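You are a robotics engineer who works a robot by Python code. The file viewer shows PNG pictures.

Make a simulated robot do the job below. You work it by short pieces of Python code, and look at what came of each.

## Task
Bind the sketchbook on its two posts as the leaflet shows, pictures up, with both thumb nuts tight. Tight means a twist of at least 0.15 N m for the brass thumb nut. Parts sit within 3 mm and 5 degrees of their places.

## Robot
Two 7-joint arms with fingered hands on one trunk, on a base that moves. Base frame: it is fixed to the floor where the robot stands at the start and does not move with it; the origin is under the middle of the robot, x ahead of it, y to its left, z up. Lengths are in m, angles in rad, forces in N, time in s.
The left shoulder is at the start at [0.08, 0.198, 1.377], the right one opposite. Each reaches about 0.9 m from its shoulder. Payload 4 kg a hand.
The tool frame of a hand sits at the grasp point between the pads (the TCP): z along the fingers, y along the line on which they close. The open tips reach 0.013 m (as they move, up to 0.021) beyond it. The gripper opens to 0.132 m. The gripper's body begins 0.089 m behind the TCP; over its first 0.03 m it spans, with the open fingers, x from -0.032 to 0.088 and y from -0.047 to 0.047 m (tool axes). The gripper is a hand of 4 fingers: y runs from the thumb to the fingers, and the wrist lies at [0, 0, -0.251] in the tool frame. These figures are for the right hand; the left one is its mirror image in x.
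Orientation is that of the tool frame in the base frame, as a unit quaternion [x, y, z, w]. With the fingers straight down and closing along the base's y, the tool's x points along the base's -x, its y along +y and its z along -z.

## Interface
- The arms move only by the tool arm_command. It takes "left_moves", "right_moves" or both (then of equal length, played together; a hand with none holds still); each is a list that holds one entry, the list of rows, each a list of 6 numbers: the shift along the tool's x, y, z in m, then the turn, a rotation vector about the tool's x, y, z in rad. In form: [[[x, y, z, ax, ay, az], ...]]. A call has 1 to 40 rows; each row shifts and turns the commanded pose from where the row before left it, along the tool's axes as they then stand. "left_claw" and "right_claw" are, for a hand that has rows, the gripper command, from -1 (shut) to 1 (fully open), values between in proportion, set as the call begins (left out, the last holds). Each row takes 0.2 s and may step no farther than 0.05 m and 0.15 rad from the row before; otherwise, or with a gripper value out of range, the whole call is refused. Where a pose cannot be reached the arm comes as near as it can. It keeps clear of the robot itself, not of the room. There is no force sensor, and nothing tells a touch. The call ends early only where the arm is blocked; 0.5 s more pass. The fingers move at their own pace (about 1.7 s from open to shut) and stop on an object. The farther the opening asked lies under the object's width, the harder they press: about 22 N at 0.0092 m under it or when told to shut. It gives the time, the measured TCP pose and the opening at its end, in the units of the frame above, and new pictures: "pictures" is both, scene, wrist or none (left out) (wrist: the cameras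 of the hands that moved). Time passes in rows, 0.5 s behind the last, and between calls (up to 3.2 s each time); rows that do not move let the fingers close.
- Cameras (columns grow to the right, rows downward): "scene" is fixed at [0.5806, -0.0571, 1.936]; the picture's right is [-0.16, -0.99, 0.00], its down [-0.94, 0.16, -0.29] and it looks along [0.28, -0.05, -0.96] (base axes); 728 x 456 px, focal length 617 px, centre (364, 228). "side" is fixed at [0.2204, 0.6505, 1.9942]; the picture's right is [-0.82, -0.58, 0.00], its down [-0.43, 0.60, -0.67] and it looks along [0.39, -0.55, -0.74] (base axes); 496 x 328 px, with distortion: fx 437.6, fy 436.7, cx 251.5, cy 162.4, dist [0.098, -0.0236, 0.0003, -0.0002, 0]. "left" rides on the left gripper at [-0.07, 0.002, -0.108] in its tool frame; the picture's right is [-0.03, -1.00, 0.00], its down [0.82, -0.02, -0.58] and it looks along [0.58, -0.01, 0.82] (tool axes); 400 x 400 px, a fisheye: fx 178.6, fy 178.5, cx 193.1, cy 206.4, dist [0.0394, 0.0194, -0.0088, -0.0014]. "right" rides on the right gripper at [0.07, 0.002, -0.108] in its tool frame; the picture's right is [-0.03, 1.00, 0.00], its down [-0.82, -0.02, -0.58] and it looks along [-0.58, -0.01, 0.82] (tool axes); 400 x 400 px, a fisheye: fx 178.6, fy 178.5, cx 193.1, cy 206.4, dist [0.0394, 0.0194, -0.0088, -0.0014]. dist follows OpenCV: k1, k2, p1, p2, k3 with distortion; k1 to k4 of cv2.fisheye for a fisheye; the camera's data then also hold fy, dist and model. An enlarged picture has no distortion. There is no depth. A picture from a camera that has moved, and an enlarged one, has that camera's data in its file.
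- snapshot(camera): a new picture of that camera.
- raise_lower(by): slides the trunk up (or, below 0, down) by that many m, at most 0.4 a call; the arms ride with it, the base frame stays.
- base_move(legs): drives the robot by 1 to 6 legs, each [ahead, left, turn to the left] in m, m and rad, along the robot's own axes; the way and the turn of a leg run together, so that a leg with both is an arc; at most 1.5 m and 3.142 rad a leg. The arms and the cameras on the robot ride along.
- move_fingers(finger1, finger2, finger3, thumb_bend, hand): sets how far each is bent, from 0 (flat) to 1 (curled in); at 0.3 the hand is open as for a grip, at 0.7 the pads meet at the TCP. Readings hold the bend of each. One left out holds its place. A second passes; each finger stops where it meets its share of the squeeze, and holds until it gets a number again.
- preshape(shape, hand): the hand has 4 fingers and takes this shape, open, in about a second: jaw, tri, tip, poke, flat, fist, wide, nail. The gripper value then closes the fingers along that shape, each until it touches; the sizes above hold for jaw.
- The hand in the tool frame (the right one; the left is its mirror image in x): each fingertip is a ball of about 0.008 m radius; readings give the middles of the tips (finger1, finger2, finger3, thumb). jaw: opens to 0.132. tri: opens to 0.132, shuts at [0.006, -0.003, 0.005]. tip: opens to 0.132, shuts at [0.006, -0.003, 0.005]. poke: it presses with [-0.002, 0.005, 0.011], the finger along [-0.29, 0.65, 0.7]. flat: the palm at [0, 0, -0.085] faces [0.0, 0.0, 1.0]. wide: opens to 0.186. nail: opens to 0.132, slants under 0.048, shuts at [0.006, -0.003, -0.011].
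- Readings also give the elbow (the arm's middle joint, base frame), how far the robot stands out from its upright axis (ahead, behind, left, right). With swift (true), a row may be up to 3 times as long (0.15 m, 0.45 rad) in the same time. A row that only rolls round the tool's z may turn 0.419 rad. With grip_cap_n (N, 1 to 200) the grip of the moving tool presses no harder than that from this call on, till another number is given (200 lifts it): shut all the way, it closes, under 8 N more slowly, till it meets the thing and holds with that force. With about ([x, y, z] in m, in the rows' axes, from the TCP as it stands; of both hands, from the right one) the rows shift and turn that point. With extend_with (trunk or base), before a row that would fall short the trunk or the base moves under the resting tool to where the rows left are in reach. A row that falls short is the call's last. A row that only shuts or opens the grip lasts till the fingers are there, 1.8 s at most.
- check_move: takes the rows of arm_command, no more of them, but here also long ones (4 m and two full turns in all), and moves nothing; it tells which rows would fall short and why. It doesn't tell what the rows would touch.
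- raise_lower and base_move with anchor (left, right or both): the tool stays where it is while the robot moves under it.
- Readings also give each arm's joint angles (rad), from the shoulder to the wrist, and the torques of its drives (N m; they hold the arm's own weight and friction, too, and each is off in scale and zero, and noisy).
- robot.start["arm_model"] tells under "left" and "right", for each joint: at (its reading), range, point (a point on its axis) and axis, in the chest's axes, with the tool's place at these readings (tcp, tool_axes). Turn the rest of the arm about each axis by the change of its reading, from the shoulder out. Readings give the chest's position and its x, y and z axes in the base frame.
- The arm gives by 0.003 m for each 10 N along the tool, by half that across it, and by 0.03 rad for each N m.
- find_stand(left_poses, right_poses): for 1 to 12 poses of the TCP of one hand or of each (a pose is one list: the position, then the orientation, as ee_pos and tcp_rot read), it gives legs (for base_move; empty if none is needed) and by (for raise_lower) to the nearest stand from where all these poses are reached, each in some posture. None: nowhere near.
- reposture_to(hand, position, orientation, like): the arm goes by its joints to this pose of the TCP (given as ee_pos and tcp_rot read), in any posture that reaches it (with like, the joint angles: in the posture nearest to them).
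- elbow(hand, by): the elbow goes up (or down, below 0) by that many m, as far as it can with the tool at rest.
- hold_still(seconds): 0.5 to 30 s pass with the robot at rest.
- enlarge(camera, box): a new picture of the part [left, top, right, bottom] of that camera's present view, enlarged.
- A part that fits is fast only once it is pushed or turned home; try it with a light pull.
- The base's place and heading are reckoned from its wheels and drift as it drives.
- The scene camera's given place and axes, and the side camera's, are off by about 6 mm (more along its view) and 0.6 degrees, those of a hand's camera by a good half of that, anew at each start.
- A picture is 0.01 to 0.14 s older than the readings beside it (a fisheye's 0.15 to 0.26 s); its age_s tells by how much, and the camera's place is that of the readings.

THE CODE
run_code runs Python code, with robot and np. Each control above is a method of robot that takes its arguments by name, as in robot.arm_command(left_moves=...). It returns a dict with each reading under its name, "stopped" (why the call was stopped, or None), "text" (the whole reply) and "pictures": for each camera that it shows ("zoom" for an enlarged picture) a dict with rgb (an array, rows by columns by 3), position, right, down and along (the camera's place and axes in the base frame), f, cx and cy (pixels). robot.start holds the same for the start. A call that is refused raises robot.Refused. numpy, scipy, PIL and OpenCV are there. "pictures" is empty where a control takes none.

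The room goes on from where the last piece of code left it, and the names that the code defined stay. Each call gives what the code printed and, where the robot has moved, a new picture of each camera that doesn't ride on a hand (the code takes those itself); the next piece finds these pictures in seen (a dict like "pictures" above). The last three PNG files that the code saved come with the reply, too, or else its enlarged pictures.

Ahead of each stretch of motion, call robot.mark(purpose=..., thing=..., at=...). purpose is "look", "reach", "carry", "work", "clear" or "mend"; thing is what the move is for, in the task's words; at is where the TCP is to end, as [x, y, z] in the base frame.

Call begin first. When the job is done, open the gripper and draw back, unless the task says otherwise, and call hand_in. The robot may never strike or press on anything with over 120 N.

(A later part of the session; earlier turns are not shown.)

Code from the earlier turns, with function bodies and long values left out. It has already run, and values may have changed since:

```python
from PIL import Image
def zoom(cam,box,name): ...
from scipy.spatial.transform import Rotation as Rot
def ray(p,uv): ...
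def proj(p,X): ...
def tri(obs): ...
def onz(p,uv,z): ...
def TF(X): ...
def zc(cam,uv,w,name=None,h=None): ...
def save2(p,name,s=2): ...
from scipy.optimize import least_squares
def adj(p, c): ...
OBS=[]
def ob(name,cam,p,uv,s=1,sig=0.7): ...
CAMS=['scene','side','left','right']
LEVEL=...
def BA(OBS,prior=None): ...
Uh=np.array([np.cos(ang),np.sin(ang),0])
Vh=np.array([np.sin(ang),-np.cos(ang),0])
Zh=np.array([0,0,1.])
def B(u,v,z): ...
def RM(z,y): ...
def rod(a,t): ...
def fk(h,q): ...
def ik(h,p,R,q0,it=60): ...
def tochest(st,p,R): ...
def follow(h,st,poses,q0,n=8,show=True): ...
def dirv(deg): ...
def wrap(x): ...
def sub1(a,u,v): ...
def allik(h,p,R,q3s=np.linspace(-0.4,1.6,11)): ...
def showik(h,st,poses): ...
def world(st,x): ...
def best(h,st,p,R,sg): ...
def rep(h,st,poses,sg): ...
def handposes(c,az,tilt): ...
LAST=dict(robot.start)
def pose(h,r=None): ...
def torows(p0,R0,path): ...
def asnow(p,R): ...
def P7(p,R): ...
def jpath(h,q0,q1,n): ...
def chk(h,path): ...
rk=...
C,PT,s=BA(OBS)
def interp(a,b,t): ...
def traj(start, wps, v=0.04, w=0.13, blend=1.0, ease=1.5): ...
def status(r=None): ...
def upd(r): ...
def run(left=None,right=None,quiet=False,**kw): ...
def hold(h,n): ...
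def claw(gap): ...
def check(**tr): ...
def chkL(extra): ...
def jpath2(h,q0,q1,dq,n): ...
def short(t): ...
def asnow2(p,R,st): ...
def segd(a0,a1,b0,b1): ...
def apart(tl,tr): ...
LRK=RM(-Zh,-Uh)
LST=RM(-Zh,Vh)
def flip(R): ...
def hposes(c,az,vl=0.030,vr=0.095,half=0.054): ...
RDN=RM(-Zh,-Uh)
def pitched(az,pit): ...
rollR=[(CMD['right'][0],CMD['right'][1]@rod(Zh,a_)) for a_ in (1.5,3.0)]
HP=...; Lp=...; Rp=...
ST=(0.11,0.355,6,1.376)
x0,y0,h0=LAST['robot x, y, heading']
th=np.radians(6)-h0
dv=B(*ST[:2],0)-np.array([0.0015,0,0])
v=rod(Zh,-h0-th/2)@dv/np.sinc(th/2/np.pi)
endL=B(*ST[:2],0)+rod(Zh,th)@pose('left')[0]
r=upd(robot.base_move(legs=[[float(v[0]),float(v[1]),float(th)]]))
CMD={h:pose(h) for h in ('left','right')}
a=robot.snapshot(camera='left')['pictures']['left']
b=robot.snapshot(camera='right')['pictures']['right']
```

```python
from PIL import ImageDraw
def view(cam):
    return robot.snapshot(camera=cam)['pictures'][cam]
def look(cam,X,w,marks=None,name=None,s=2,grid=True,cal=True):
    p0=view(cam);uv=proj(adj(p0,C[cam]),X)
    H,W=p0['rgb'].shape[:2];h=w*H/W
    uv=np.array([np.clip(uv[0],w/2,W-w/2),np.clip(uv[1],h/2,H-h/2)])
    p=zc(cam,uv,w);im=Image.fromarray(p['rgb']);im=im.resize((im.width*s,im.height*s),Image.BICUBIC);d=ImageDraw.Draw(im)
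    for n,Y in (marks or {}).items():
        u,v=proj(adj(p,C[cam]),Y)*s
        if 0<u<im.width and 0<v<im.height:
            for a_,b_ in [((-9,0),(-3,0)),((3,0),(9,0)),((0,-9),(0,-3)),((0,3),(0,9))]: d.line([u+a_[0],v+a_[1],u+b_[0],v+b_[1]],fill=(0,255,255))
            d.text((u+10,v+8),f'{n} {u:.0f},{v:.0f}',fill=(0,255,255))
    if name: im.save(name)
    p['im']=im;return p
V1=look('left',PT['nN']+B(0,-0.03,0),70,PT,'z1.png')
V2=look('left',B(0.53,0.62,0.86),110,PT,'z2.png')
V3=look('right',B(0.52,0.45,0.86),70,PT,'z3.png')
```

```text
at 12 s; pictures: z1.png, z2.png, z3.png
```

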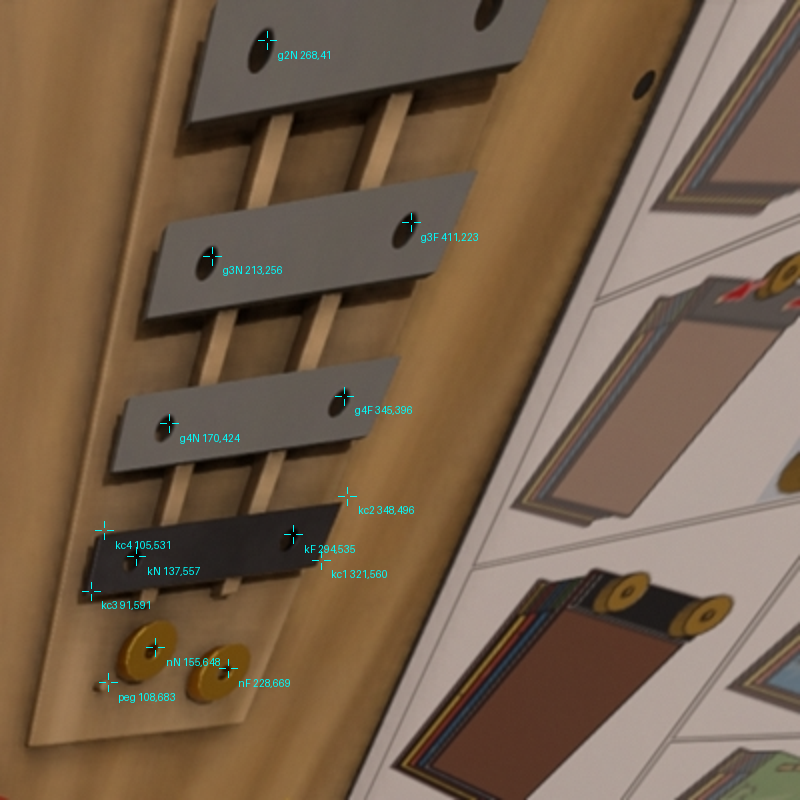

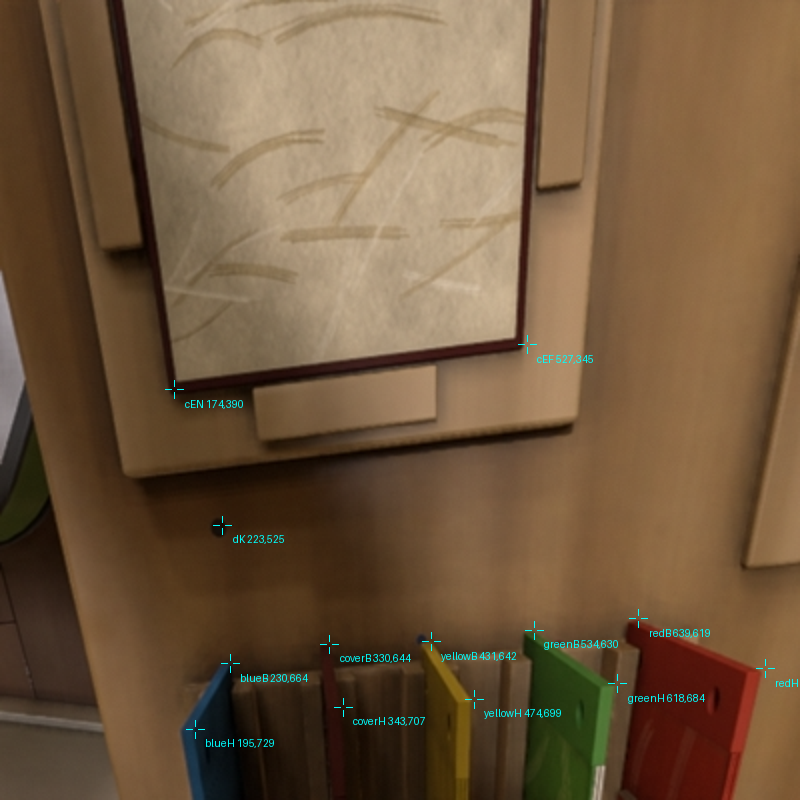

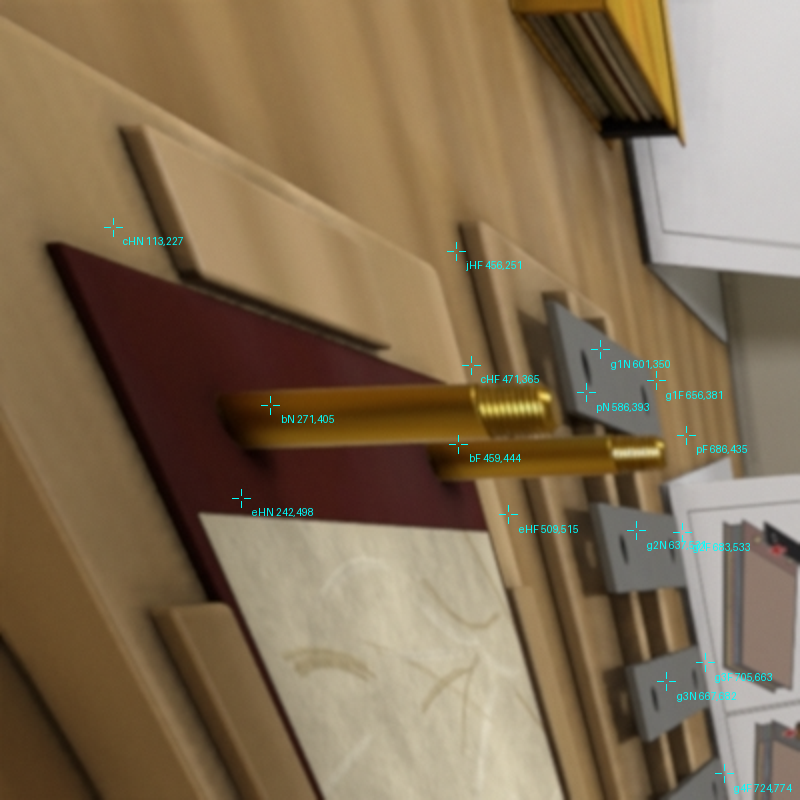

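```python
NPRE=len(OBS)
for n,uv in dict(g2N=(261,50),g3N=(207,263),g3F=(405,230),g4N=(165,429),g4F=(339,403),kN=(131,561),kF=(288,540),nN=(150,651),nF=(222,674),kc2=(341,503)).items(): ob(n,'left',V1,uv,2,1.0)
for n,uv in dict(cEN=(173,391),cEF=(524,348),dK=(219,527),blueH=(189,731),coverH=(335,710),yellowH=(464,702),greenH=(608,687),redH=(755,671)).items(): ob(n,'left',V2,uv,2,1.0)
for n,uv in dict(cHN=(62,242),eHN=(199,513),pN=(553,411),pF=(665,452),g1N=(587,363),g2N=(624,549),g3N=(656,699)).items(): ob(n,'right',V3,uv,2,1.5)
from scipy.sparse import lil_matrix
def moved(p,t,c0):
    R=Rot.from_rotvec(t[3:]).as_matrix();q=dict(p);q['position']=c0+R@(p['position']-c0)+t[:3]
    for k in('right','down','along'):q[k]=R@p[k]
    return q
def projv(p,X):
    d=X-p['position'];z=d@p['along'];return np.c_[p['cx']+p['f']*(d@p['right'])/z,p['cy']+p.get('fy',p['f'])*(d@p['down'])/z]
TIPOBS=[]
def BA2():
    names=sorted({o[0] for o in OBS}); idx={n:i for i,n in enumerate(names)}
    X0=np.array([PT[n] if n in PT else tri([(adj(o[2],C[o[1]]),o[3]) for o in OBS if o[0]==n])[0] for n in names])
    groups={}
    for i,(n,c,p,uv,s) in enumerate(OBS): groups.setdefault(id(p),dict(c=c,p=p,pre=i<NPRE,o=[]))['o'].append((idx[n],uv,s))
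    keys=[]
    for g in groups.values():
        g['i']=np.array([x[0] for x in g['o']]);g['uv']=np.array([x[1] for x in g['o']]);g['s']=np.array([x[2] for x in g['o']])[:,None];g['k']=None
        if g['c'] in('left','right'):
            k=(g['c'],tuple(np.round(g['p']['position'],4)))
            if k not in keys: keys.append(k)
            g['k']=keys.index(k)
    nk=len(keys);o1=30+6*nk
    sg={'scene':[.005,.005,.009,.008,.008,.008],'side':[.005,.005,.009,.008,.008,.008],'left':[.003]*3+[.006]*3,'right':[.003]*3+[.006]*3}
    c0=B(0.3,0.3,0)
    def res(x):
        Cc={c:x[6*i:6*i+6] for i,c in enumerate(CAMS)};T=x[24:30];Nz=x[30:o1].reshape(-1,6);X=x[o1:].reshape(-1,3);r=[]
        for g in groups.values():
            q=adj(g['p'],Cc[g['c']]+(Nz[g['k']] if g['k'] is not None else 0))
            if g['pre'] and g['k'] is not None: q=moved(q,T,c0)
            r.append(((projv(q,X[g['i']])-g['uv'])/g['s']).ravel())
        for c,p,Y,uv,s in TIPOBS: r.append((proj(adj(p,Cc[c]),Y)-uv)/s)
        for c in CAMS: r.append(Cc[c]/sg[c])
        r.append(T/[.008,.008,.0007,.001,.001,.015]);r.append((Nz/([.0005]*3+[.0015]*3)).ravel())
        for g in LEVEL:
            zz=np.array([X[idx[n],2] for n in g]);r.append((zz-zz.mean())/0.0002)
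        for a_,b_ in [('pF','bF'),('pN','bN')]: r.append((X[idx[a_],:2]-X[idx[b_],:2])/0.0002)
        return np.concatenate(r)
    x0=np.r_[np.concatenate([C[c] for c in CAMS]),np.zeros(6+6*nk),X0.ravel()]
    s=least_squares(res,x0,x_scale=0.001,loss='soft_l1',f_scale=2,max_nfev=30)
    print('cost',round(s.cost,1),len(s.fun),'T',s.x[24:30],'maxres',abs(s.fun).max().round(1))
    print('view noise',(s.x[30:o1].reshape(-1,6)[-4:]*1000).round(1))
    return {c:s.x[6*i:6*i+6] for i,c in enumerate(CAMS)},{n:s.x[o1:].reshape(-1,3)[idx[n]] for n in names}
C,PT=BA2();print(C)
for n in ['pF','pN','cHN','cEF','yellowH','yellowE','g1N','g1F','dB']: print(n,TF(PT[n]))
```

```text
cost 21.8 370 T [-0.0024 -0.0033 -0.      0.0001 -0.0003 -0.0031] maxres 1.9
view noise [[-0.   0.   0.  -0.8 -0.1 -0. ]
 [-0.   0.   0.  -0.2 -0.2  0. ]
 [-0.   0.   0.  -0.1 -0.1 -0.1]
 [ 0.  -0.   0.   0.5 -0.1 -0.2]]
{'scene': array([ 0.0007, -0.0003,  0.0061,  0.0044, -0.0051,  0.0075]), 'side': array([-0.0011,  0.0006, -0.0048, -0.0093,  0.0075,  0.    ]), 'left': array([-0.0017,  0.0017,  0.0017, -0.005 , -0.0062, -0.0008]), 'right': array([-0.0003, -0.0008,  0.0008, -0.0033, -0.0025, -0.0036])}
pF [0.5583 0.4395 0.8906]
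pN [0.4862 0.4391 0.8906]
cHN [0.4645 0.4248 0.8395]
cEF [0.5783 0.586  0.8396]
yellowH [0.5462 0.6696 0.9351]
yellowE [0.5453 0.8234 0.935 ]
g1N [0.6968 0.4112 0.8391]
g1F [0.7687 0.4115 0.8391]
dB [0.4857 0.3652 0.8189]
at 12 s; pictures: none, as the robot has not moved
```

```python
d=PT['pF']-PT['pN'];a1=np.arctan2(d[1],d[0]);d=np.mean([PT[k+'E']-PT[k+'H'] for k in rk],0);a2=np.arctan2(d[1],d[0])+np.pi/2;d=PT['kF']-PT['kN'];print(np.degrees([a1,a2,np.arctan2(d[1],d[0])]))
ang=a1;Uh=np.array([np.cos(ang),np.sin(ang),0]);Vh=np.array([np.sin(ang),-np.cos(ang),0])
RDN=RM(-Zh,-Uh);LRK=RM(-Zh,-Uh);LST=RM(-Zh,Vh)
def intool(h,p,uv,x):
    o,d=ray(adj(p,C[h]),uv);P_,R_=pose(h);o=R_.T@(o-P_);d=R_.T@d;return o+d*(x-o[0])/d[0]
for n,uv,x in [('DIP',(277,332),-0.026),('PIP',(195,385),-0.027),('tip',(334,337),-0.018),('tip in',(358,337),-0.018),('DIP2',(491,342),-0.026),('tip2',(449,339),-0.018),('tip2 in',(426,338),-0.018),('outer DIP',(255,333),-0.018),('outer PIP',(163,388),-0.02)]:
    print(n,intool('left',a,np.array(uv)/2,x))
print(LAST['left_fingertips'])
for k in rk: print(k,TF(PT[k+'H']),TF(PT[k+'E']))
for n in ['pF','pN','cHN','cEF','g1N','g1F','g2N','g3N','g4N','kN','nN','nF','dB']: print(n,TF(PT[n]))
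```

```text
[41.6579 41.6856 41.866 ]
DIP [-0.026   0.0362 -0.0069]
PIP [-0.027   0.048  -0.0407]
tip [-0.018   0.0204  0.0074]
tip in [-0.018   0.0119  0.0076]
DIP2 [-0.026  -0.0296 -0.011 ]
tip2 [-0.018  -0.0203  0.0082]
tip2 in [-0.018  -0.0121  0.0082]
outer DIP [-0.018   0.0512  0.0117]
outer PIP [-0.02    0.0658 -0.0308]
[[-0.018, 0.0194, 0.0058], [0.018, 0.0191, 0.0047], [0.0185, -0.0195, 0.0044], [-0.0183, -0.0184, 0.006]]
red [0.6303 0.6661 0.9354] [0.6305 0.8192 0.9354]
green [0.5903 0.6663 0.9351] [0.5904 0.8201 0.9351]
yellow [0.5502 0.6664 0.9351] [0.5502 0.8201 0.935 ]
cover [0.5129 0.6636 0.9409] [0.5129 0.8235 0.9409]
blue [0.47   0.6665 0.9353] [0.4701 0.8194 0.9353]
pF [0.5609 0.4361 0.8906]
pN [0.4888 0.4361 0.8906]
cHN [0.467  0.4221 0.8395]
cEF [0.5818 0.5825 0.8396]
g1N [0.6992 0.407  0.8391]
g1F [0.7712 0.4069 0.8391]
g2N [0.6991 0.4491 0.8391]
g3N [0.6991 0.4912 0.8391]
g4N [0.6992 0.5335 0.8391]
kN [0.6993 0.5758 0.8396]
nN [0.7228 0.6127 0.8375]
nF [0.7655 0.626  0.8375]
dB [0.4879 0.3623 0.8189]
at 12 s; pictures: none, as the robot has not moved
```

```python
def mark(purpose,thing,p): robot.mark(purpose=purpose,thing=thing,at=[float(x) for x in p])
def wristpics(name='w.png'):
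    a=view('left');b=view('right');Image.fromarray(np.hstack([a['rgb'],b['rgb']])).resize((1600,800),Image.LANCZOS).save(name);return a,b
def pickpose(k,du=0.0,depth=0.006): return PT[k+'H']+B(du,0.030,0.005-depth)
RWAIT=(B(0.375,0.575,0.95),pitched(8,0))
pk=pickpose('yellow',0.0015)
tL=traj(CMD['left'],[(pk+0.022*Zh,LRK)],v=0.02)
p0,R0=CMD['right'];tR=traj(CMD['right'],[(p0+(RWAIT[0]-p0)*0.5,R0@rod(Zh,1.6)),RWAIT],w=0.148)
print(len(tL),len(tR),check(left=tL,right=tR))
mark('reach','yellow page',tL[-1][0])
r=run(left=traj(CMD['left'],[(pk+0.022*Zh,LRK)],v=0.008,w=0.03),right=tR,left_claw=claw(0.0125),right_claw=1.0)
V1=look('left',pk+B(0,0,-0.02),110,PT,'z1.png')
V2=look('side',pk,70,PT,'z2.png')
```

```text
8 23 every row is in reach
left 
left at [0.5519 0.6943 0.9556] off mm [ 0.1 -2.1 -0.5] rot [0.0045 0.0002 0.0057] gap 0.0131 q [-0.43  0.27  1.06  0.38  0.72 -2.11 -1.38] elb [0.4  0.42 1.2 ]
right at [0.3749 0.5755 0.9502] off mm [-0.1  0.5  0.2] rot [ 0.0014 -0.0023 -0.0057] gap 0.1308 q [-0.92 -1.01  0.52  1.61  0.63  0.71  2.24] elb [-0.12  0.61  1.12]
t 16.9 chest [0.3175, -0.1903, 1.3693] stopped None
at 17 s; pictures: scene, side, z1.png, z2.png
```

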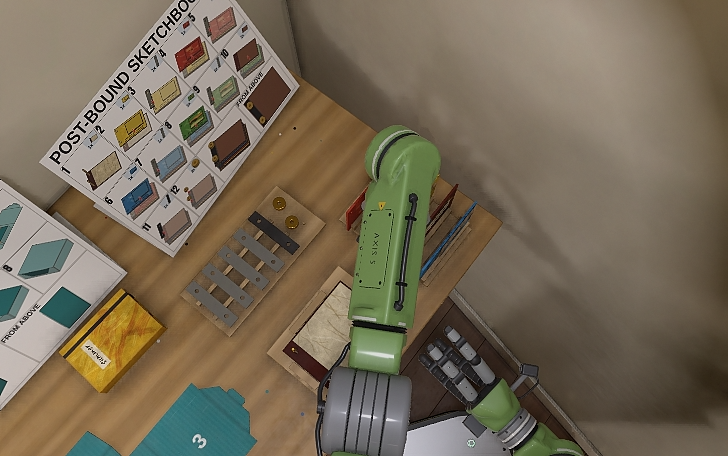

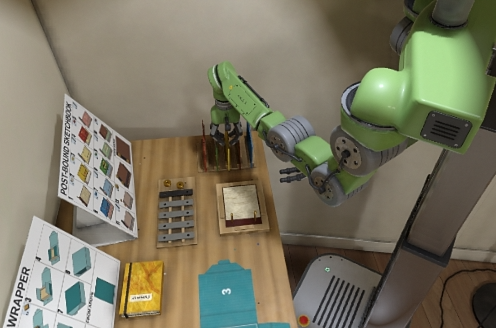

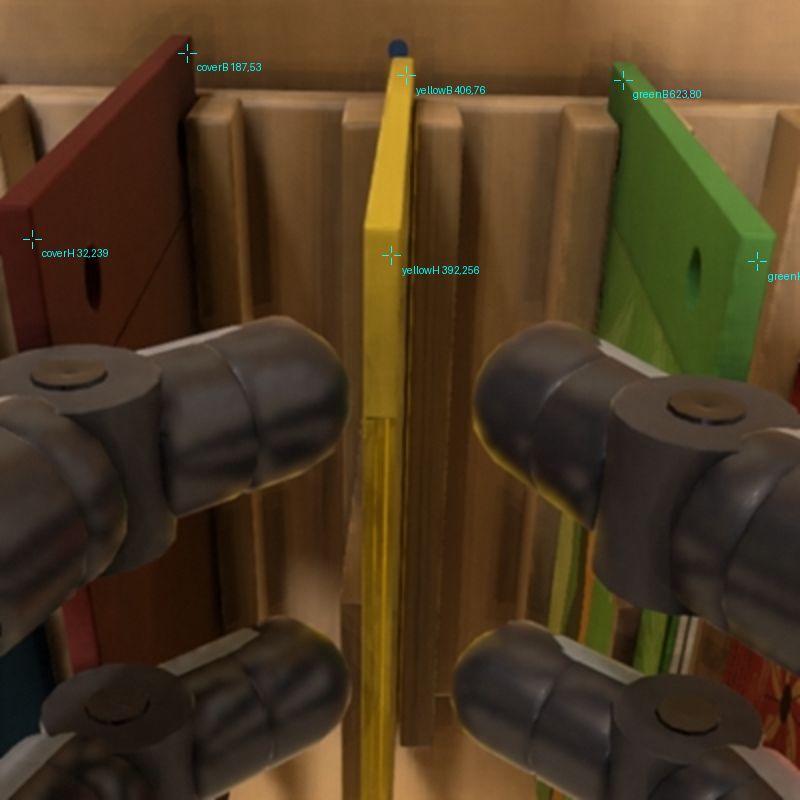

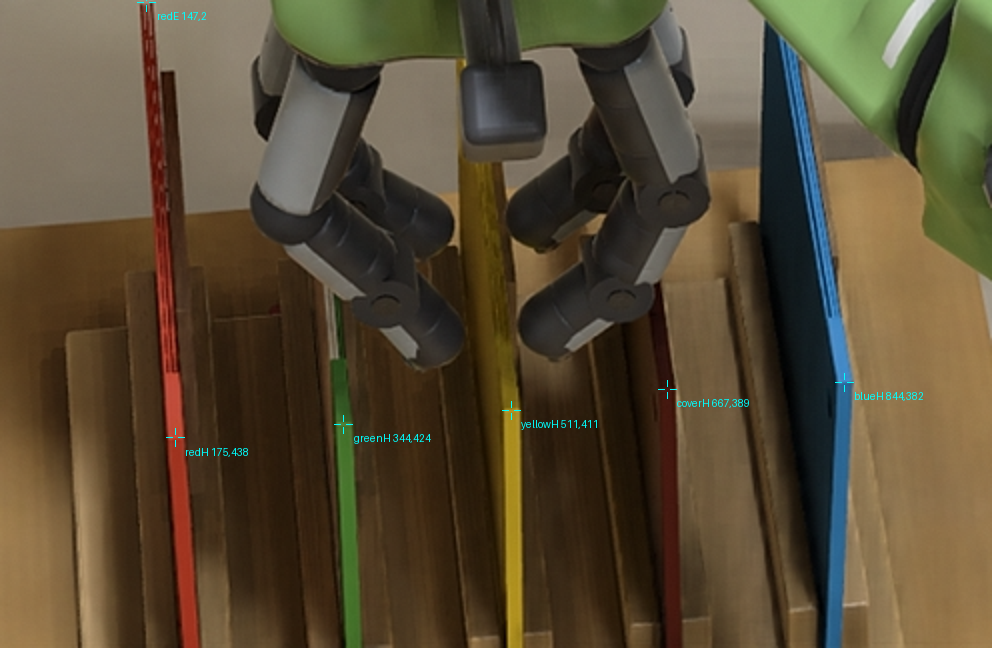

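```python
for n,uv in dict(yellowH=(382,231),coverH=(16,207),greenH=(758,236),yellowB=(402,58),coverB=(183,36),greenB=(622,63)).items(): ob(n,'left',V1,uv,2,1.0)
def tips(h,r=None):
    r=r or LAST;p,R=pose(h,r);return [p+R@np.array(t) for t in r[h+'_fingertips']]
for t in tips('left'): print(proj(adj(V1,C['left']),t)*2,proj(adj(V2,C['side']),t)*2)
print(V1['f'],LAST['left_fingertips'])
```

```text
[268.468  403.8222] [557.6724 328.1577]
[279.9335 668.4899] [545.6397 228.1015]
[517.1353 682.5947] [426.8364 232.8982]
[540.5119 406.1245] [440.0842 338.3405]
584.6 [[-0.0173, 0.0143, 0.0045], [0.0168, 0.0142, 0.0046], [0.0181, -0.0145, 0.0046], [-0.0178, -0.0138, 0.0045]]
at 17 s; pictures: none, as the robot has not moved
```

```python
p_,R_=pose('left');nom=[np.array([sx*0.018,sy*0.0143,0.0048]) for sx,sy in [(-1,1),(1,1),(1,-1),(-1,-1)]]
for t,uw,us in zip(nom,[(272,395),(286,684),(519,688),(552,400)],[(551,328),(539,218),(422,224),(432,335)]):
    TIPOBS.append(('left',V1,p_+R_@t,np.array(uw)/2,2.5));TIPOBS.append(('side',V2,p_+R_@t,np.array(us)/2,2.5))
C,PT=BA2();print(C)
for k in ['yellow','cover']: print(k,TF(PT[k+'H']),TF(PT[k+'E']))
for n in ['pF','pN']: print(n,TF(PT[n]))
for c,p,Y,uv,s in TIPOBS: print(c,(proj(adj(p,C[c]),Y)-uv).round(1))
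print('TCP',TF(p_))
```

```text
cost 30.4 404 T [-0.0036 -0.0041 -0.0001  0.     -0.0002 -0.003 ] maxres 1.7
view noise [[ 0.1  0.1  0.1 -0.4  0.   0.4]
 [-0.3 -0.6 -0.4  1.2 -0.4 -0.2]
 [-0.1 -0.1 -0.1  0.4 -0.3 -0.2]
 [ 0.2  0.7  0.4 -1.1  0.  -0.3]]
{'scene': array([ 0.0019,  0.0003,  0.0084,  0.003 , -0.0062,  0.0076]), 'side': array([-0.0004,  0.0004, -0.0023, -0.0103,  0.0079, -0.0002]), 'left': array([-0.0022,  0.0019,  0.0036, -0.0006, -0.0063, -0.0016]), 'right': array([-0.0001, -0.0006, -0.0004, -0.002 , -0.0025, -0.0043])}
yellow [0.5489 0.665  0.9347] [0.549  0.8181 0.9347]
cover [0.5118 0.6619 0.9406] [0.5118 0.8214 0.9406]
pF [0.5597 0.4351 0.8905]
pN [0.4877 0.4351 0.8906]
left [-0.   0.5]
side [ 0.7 -1.2]
left [-1.8 -2.2]
side [0.6 0.7]
left [ 1.2 -1.4]
side [0. 2.]
left [0.4 1.6]
side [ 0.2 -0.3]
TCP [0.5519 0.6943 0.9556]
at 17 s; pictures: none, as the robot has not moved
```

```python
def comp(h,p,R=None):
    # command that brings the measured pose to (p,R), given the present tracking offset
    pm,Rm=pose(h);pc,Rc=CMD[h]
    return (p-(pm-pc), Rc if R is None else R@Rm.T@Rc)
pk=pickpose('yellow',0.0015)
mark('reach','yellow page',pk)
r=run(left=traj(CMD['left'],[comp('left',pk,LRK)],v=0.008))
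V1=look('left',pk+B(0,0,-0.01),120,None,'z1.png')
V2=look('side',pk,70,None,'z2.png')
```

```text
left at [0.55   0.6945 0.9334] off mm [-0.2 -2.6 -0.7] rot [-0.0002  0.0045  0.0025] gap 0.0131 q [-0.43  0.27  1.    0.39  0.69 -2.04 -1.4 ] elb [0.4  0.43 1.19]
right at [0.3748 0.5754 0.9502] off mm [-0.2  0.4  0.2] rot [ 0.0021 -0.001  -0.0069] gap 0.1308 q [-0.92 -1.01  0.52  1.61  0.63  0.71  2.24] elb [-0.12  0.61  1.12]
t 18.3 chest [0.3175, -0.1902, 1.3693] stopped None
at 18 s; pictures: scene, side, z1.png, z2.png
```

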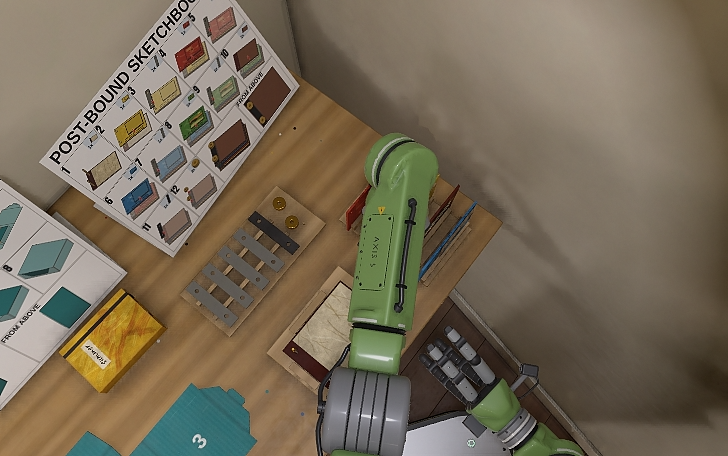

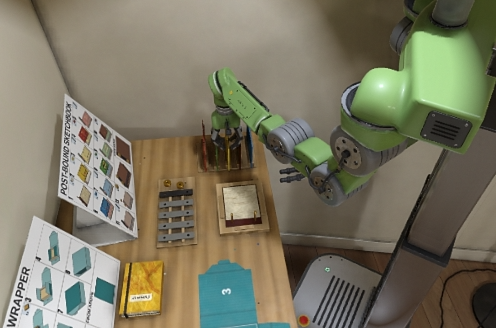

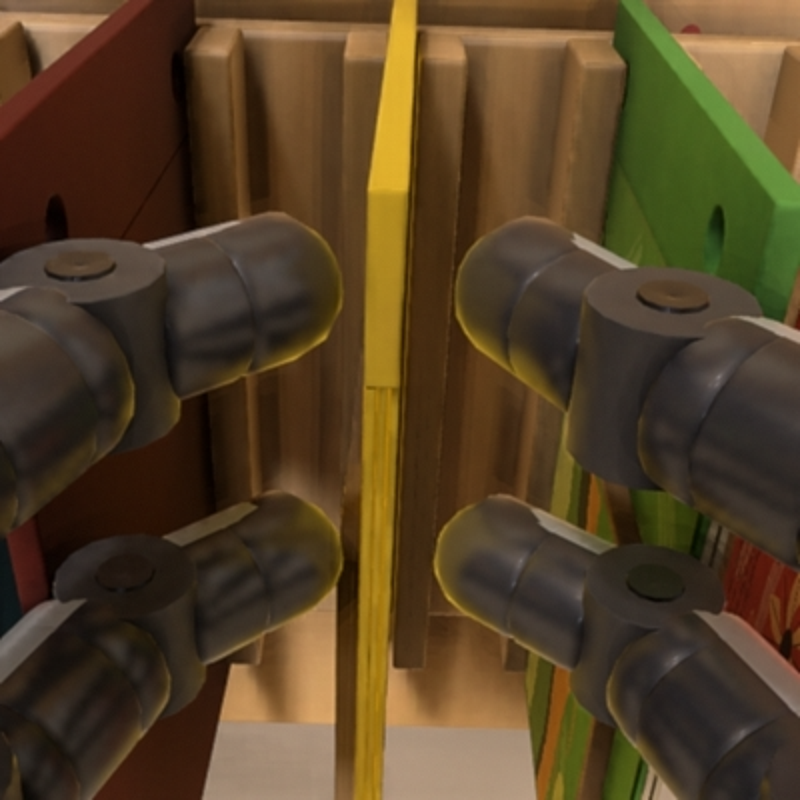

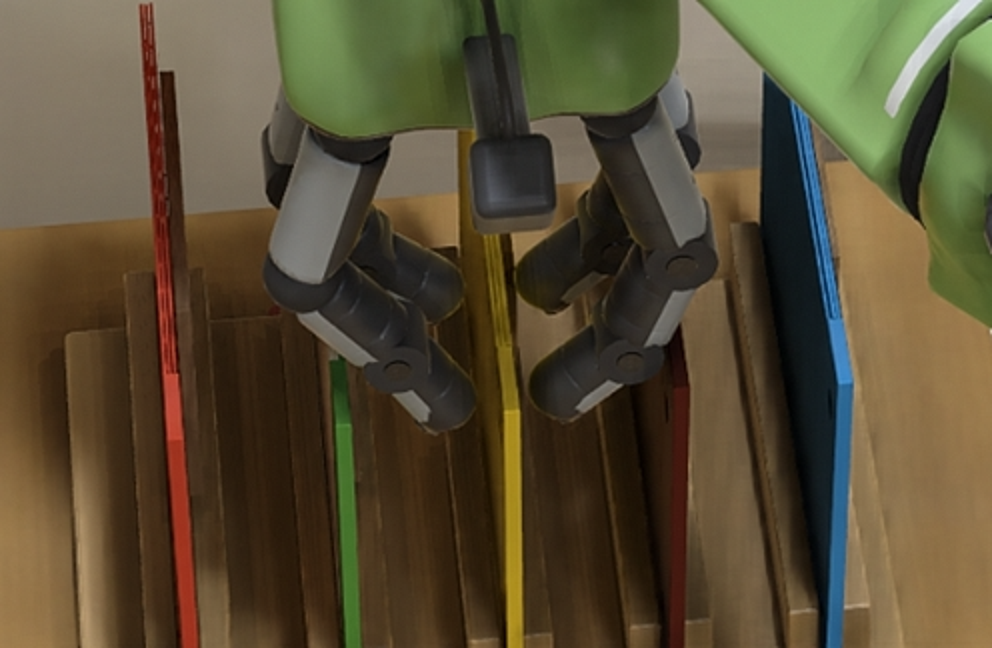

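```python
HC=B(0.655,0.565,0.975);HAZ=24
HP=hposes(HC,HAZ)
def carry_page(k):
    p0,R0=CMD['left'];off=CMD['left'][0]-pose('left')[0]
    wps=[(p0+B(0,-0.004,0.026),R0,0.014),(p0+B(0.002,-0.10,0.058),R0),(p0+B(0.012,-0.168,0.075),R0),(HP[0][0]+off,HP[0][1])]
    return traj(CMD['left'],wps,v=0.035,w=0.1)
r=run(left=hold('left',1),left_claw=-1.0,quiet=True);print(r['left_finger_gap'],r['left_fingertips'])
tL=carry_page('yellow');print(len(tL),check(left=tL))
assert 0.0005<r['left_finger_gap']<0.007
mark('carry','yellow page',tL[-1][0])
r=run(left=tL)
a,b=wristpics()
```

```text
0.0 [[-0.0183, 0.0083, 0.0036], [0.0178, 0.0081, 0.0059], [0.0177, -0.0064, 0.004], [-0.0175, -0.007, 0.0047]]
13 every row is in reach
left 
Traceback (most recent call last):
  File "code38", line 10, in <module>
    assert 0.0005<r['left_finger_gap']<0.007
           ^^^^^^^^^^^^^^^^^^^^^^^^^^^^^^^^^
AssertionError
at 20 s; pictures: scene, side
```

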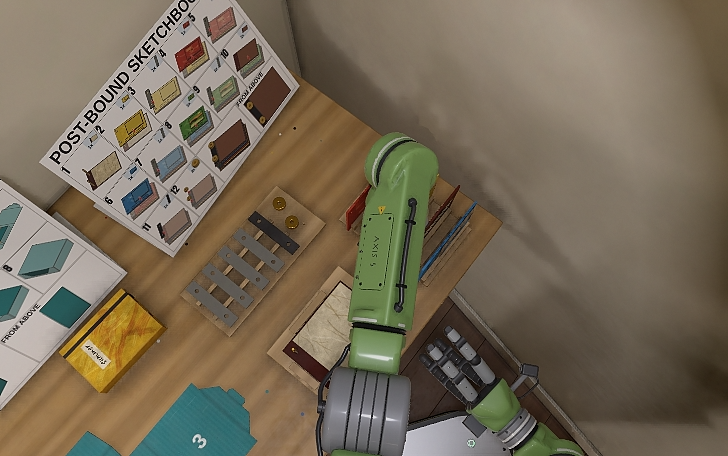

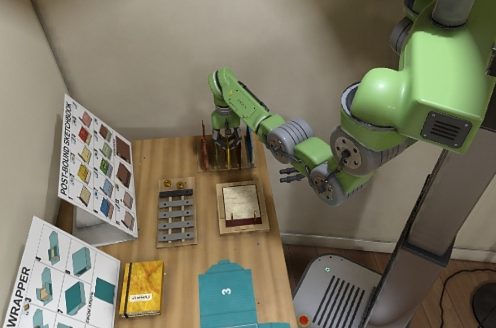

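```python
V1=look('left',pk+B(0,0,-0.01),120,None,'z1.png')
V2=look('side',pk,70,None,'z2.png')
print(LAST['left_bend']);status()
```

```text
[0.7, 0.7, 0.71, 0.71]
left at [0.5503 0.6947 0.9346] off mm [ 0.1 -2.4  0.5] rot [-0.001   0.0026  0.0043] gap 0.0 q [-0.43  0.27  1.    0.39  0.69 -2.05 -1.4 ] elb [0.4  0.42 1.19]
right at [0.3749 0.5755 0.9502] off mm [-0.1  0.5  0.2] rot [ 0.0021 -0.001  -0.0069] gap 0.1308 q [-0.92 -1.01  0.52  1.61  0.63  0.71  2.24] elb [-0.12  0.61  1.12]
t 20.0 chest [0.3176, -0.1903, 1.3693] stopped None
at 20 s; pictures: z1.png, z2.png
```

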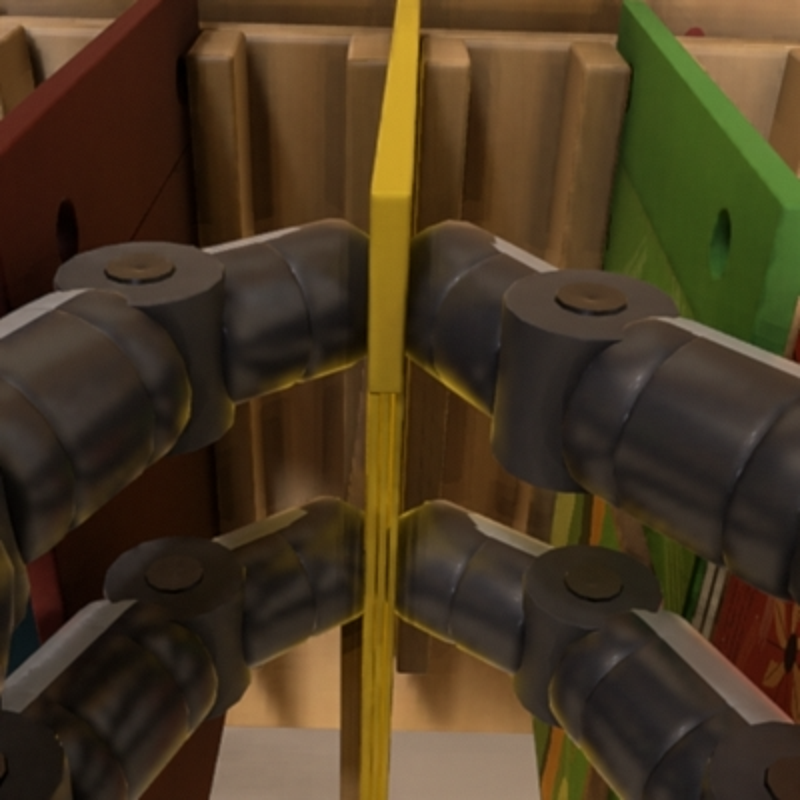

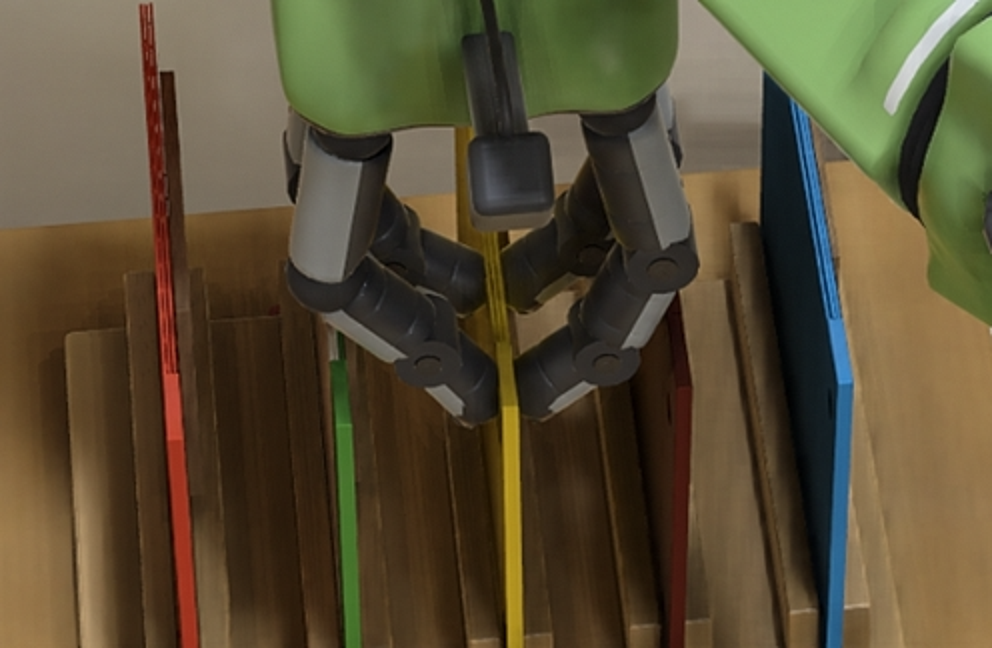

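```python
mark('carry','yellow page',tL[-1][0])
r=run(left=tL)
a,b=wristpics()
```

```text
left at [0.674  0.5218 1.026 ] off mm [ 0.1 -3.1  0.5] rot [-0.0012 -0.0016 -0.0028] gap 0.0 q [-0.01  0.04  1.33  0.57  1.01 -2.54 -1.91] elb [0.43 0.34 1.2 ]
right at [0.3754 0.5729 0.9512] off mm [ 0.4 -2.1  1.2] rot [ 0.0021 -0.001  -0.0069] gap 0.1308 q [-0.92 -1.02  0.53  1.62  0.64  0.7   2.23] elb [-0.12  0.61  1.11]
t 23.1 chest [0.3175, -0.1887, 1.3647] stopped None
at 23 s; pictures: scene, side, w.png
```

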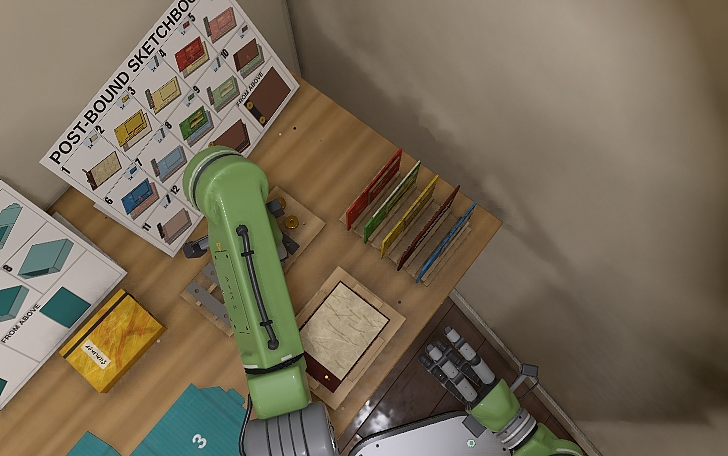

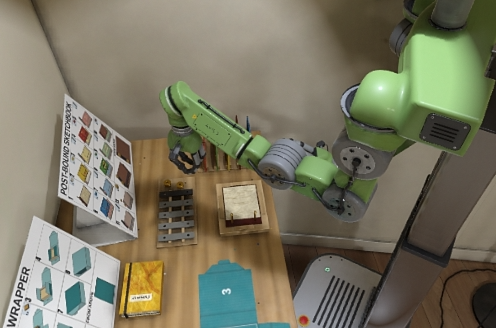

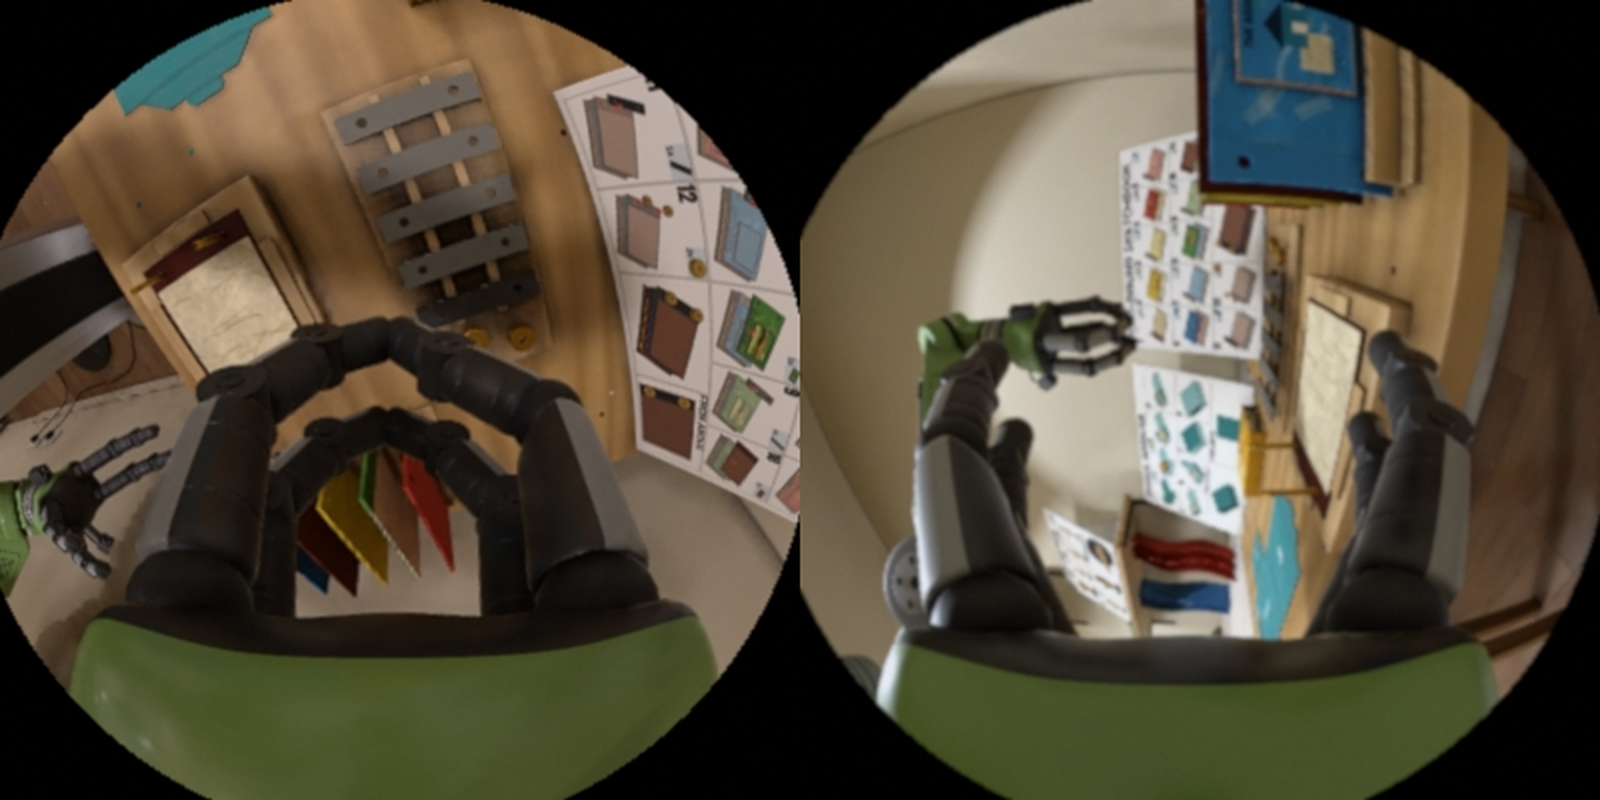

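```python
print(LAST['left_bend'],LAST['left_fingertips'])
V1=look('scene',PT['yellowH']+B(0,0.06,-0.03),170,PT,'z1.png')
V2=look('right',PT['yellowH']+B(0,0,-0.03),70,PT,'z2.png')
V3=look('side',PT['yellowH'],80,PT,'z3.png')
```

```text
[0.72, 0.72, 0.73, 0.72] [[-0.0176, 0.0047, 0.0036], [0.0182, 0.0052, 0.0025], [0.0181, -0.0024, 0.0034], [-0.019, -0.0037, 0.0046]]
at 23 s; pictures: z1.png, z2.png, z3.png
```

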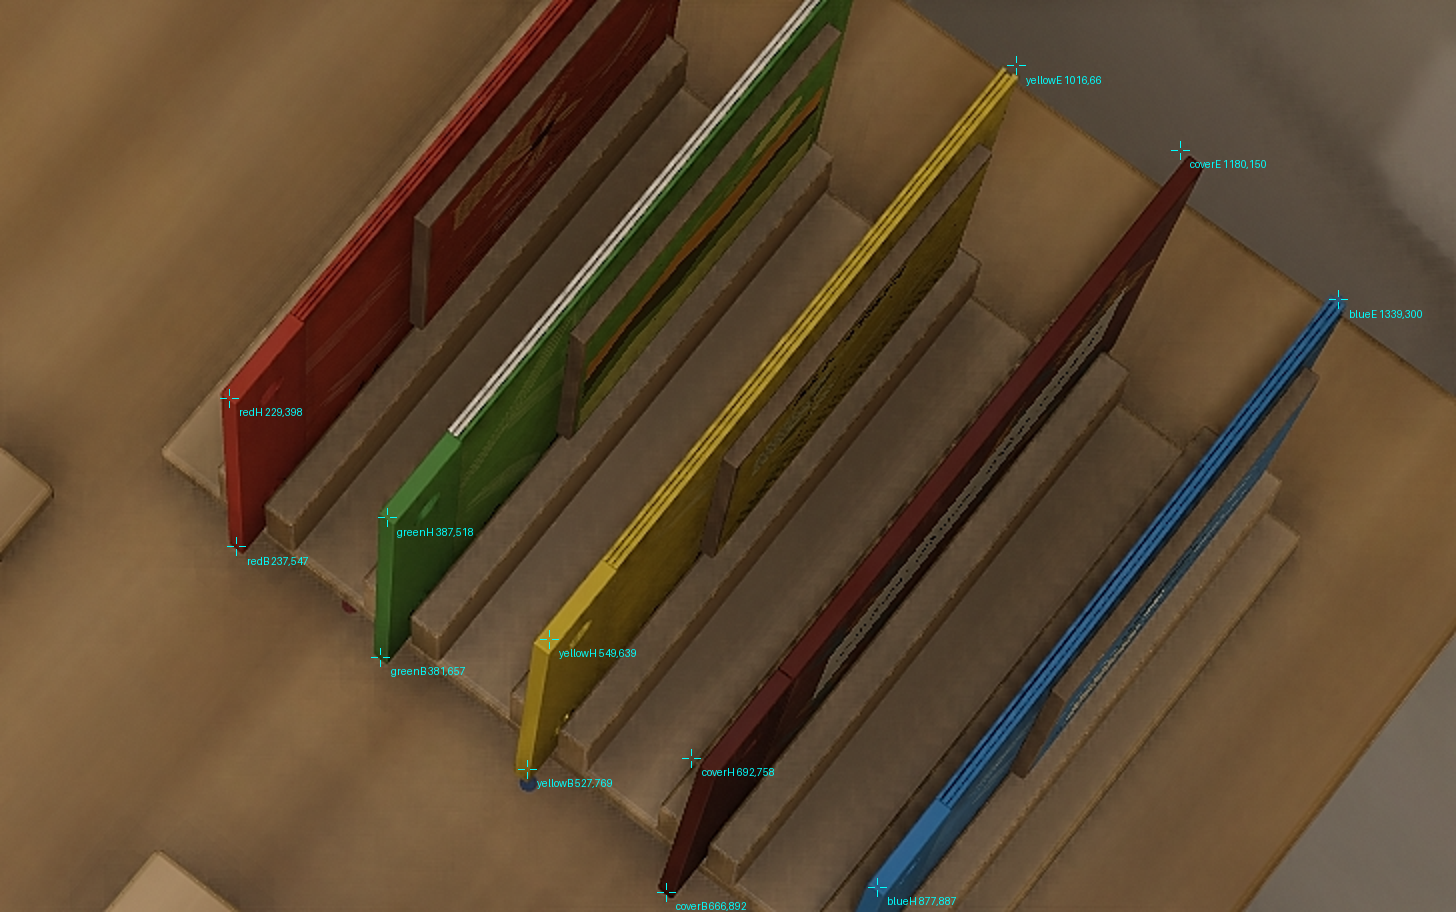

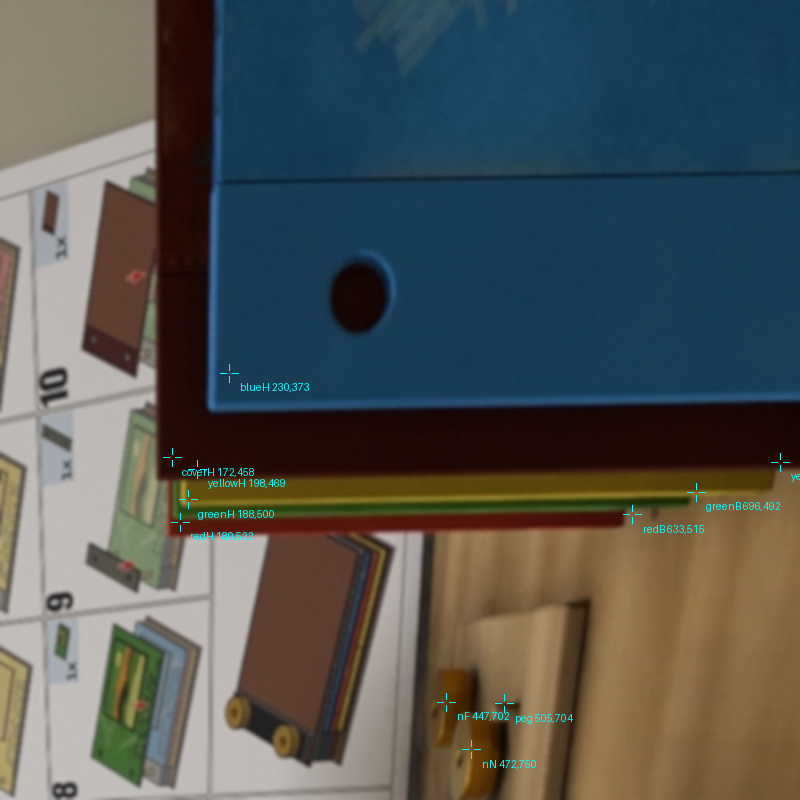

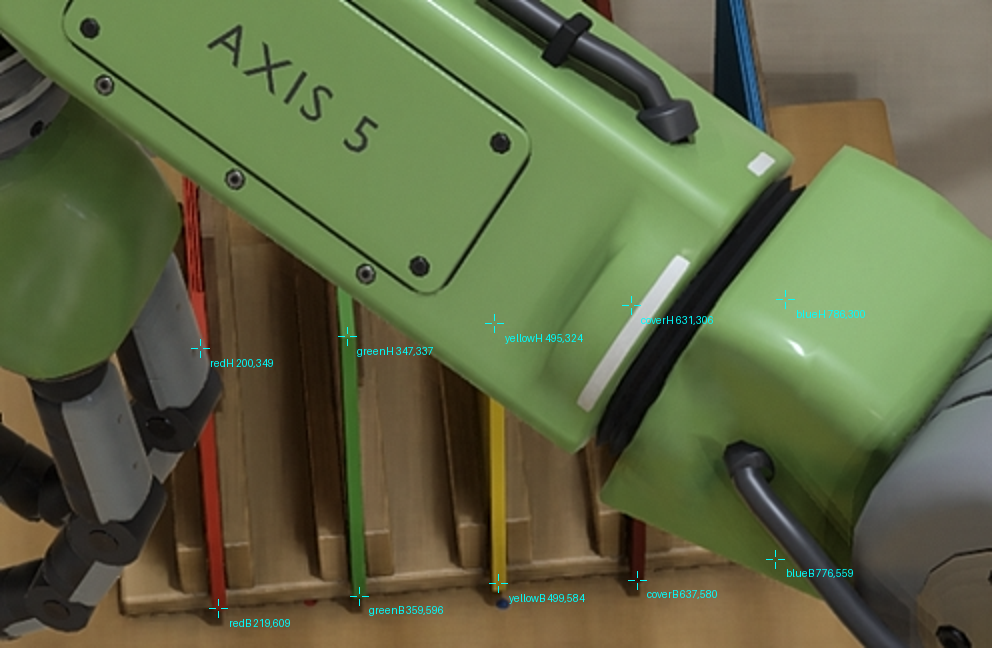

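```python
from scipy.ndimage import gaussian_filter, map_coordinates
def circ(X,r,n=Zh,k=48):
    n=n/np.linalg.norm(n);a_=np.cross(n,[0.3,0.9,0.1]);a_/=np.linalg.norm(a_);b_=np.cross(n,a_);t=np.linspace(0,2*np.pi,k,endpoint=False)
    return X+r*(np.cos(t)[:,None]*a_+np.sin(t)[:,None]*b_)
def fitcirc(cam,p,X,r,n=Zh,win=0.005,near=None,s=1):
    q=adj(p,C[cam]);P2=projv(q,circ(X,r,n));c=proj(q,X)
    if near is not None: P2=P2+np.array(near)/s-c;c=np.array(near)/s
    T=np.roll(P2,-1,0)-np.roll(P2,1,0);N=np.c_[T[:,1],-T[:,0]];N/=np.linalg.norm(N,axis=1)[:,None]
    im=np.sqrt(p['rgb'].astype(float));gx=[gaussian_filter(im[...,i],1.0,order=(0,1)) for i in range(3)];gy=[gaussian_filter(im[...,i],1.0,order=(1,0)) for i in range(3)]
    sc=np.linalg.norm(P2-c,axis=1).mean()/r;W=win*sc
    def score(o):
        x=P2[None,:,0]+o[:,0:1]-0.5;y=P2[None,:,1]+o[:,1:2]-0.5
        g=np.sqrt(sum((map_coordinates(gx[i],[y,x],order=1)*N[:,0]+map_coordinates(gy[i],[y,x],order=1)*N[:,1])**2 for i in range(3)))
        return np.sqrt(g).mean(1)
    o0=np.zeros(2)
    for W_,st_ in [(W,0.7),(0.8,0.1)]:
        g=np.arange(-W_,W_+1e-6,st_);o=o0+np.array(np.meshgrid(g,g)).reshape(2,-1).T;v=score(o);o0=o[v.argmax()]
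    return c+o0,P2+o0,v.max()
def measure(cam,items,w,name='m.png',win=0.005,show=True):
    # items: name -> (X, r[, normal]); returns name -> (picture, pixel)
    out={};tiles=[]
    for n,it in items.items():
        X,r=it[:2];nn=it[2] if len(it)>2 else Zh
        p=look(cam,X,w,s=1);uv,P2,v=fitcirc(cam,p,X,r,nn,win);out[n]=(p,uv)
        R_=max(30,int(np.abs(P2-uv).max()*2.2));im=Image.fromarray(p['rgb']).crop((int(uv[0])-R_,int(uv[1])-R_,int(uv[0])+R_,int(uv[1])+R_)).resize((300,300),Image.BICUBIC);d=ImageDraw.Draw(im)
        for x,y in ((P2-[int(uv[0])-R_,int(uv[1])-R_])*150/R_)[::3]: d.ellipse([x-1,y-1,x+1,y+1],fill=(0,255,255))
        d.text((4,4),f'{cam} {n} {v:.2f}',fill=(0,255,255));tiles.append(np.array(im))
    if show:
        while len(tiles)%min(4,len(tiles)): tiles.append(np.zeros_like(tiles[0]))
        k=min(4,len(tiles));Image.fromarray(np.vstack([np.hstack(tiles[i:i+k]) for i in range(0,len(tiles),k)])).save(name)
    return out
for n,uv in dict(blueH=(211,408),redH=(171,537),redB=(624,526),greenB=(690,503),nF=(437,712),nN=(459,763)).items(): ob(n,'right',V2,uv,2,1.5)
it={n:(PT[n],0.004) for n in ['g1N','g1F','g2N','g2F','g3N','g3F','g4N','g4F']};it.update({n:(PT[n],0.003) for n in ['dT','dB']})
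M=measure('left',it,40,'m.png')
V1=look('left',B(0.53,0.44,0.86),75,PT,'z1.png')
V3=look('right',B(0.525,0.45,0.86),60,PT,'z2.png')
```

```text
at 23 s; pictures: m.png, z1.png, z2.png
```

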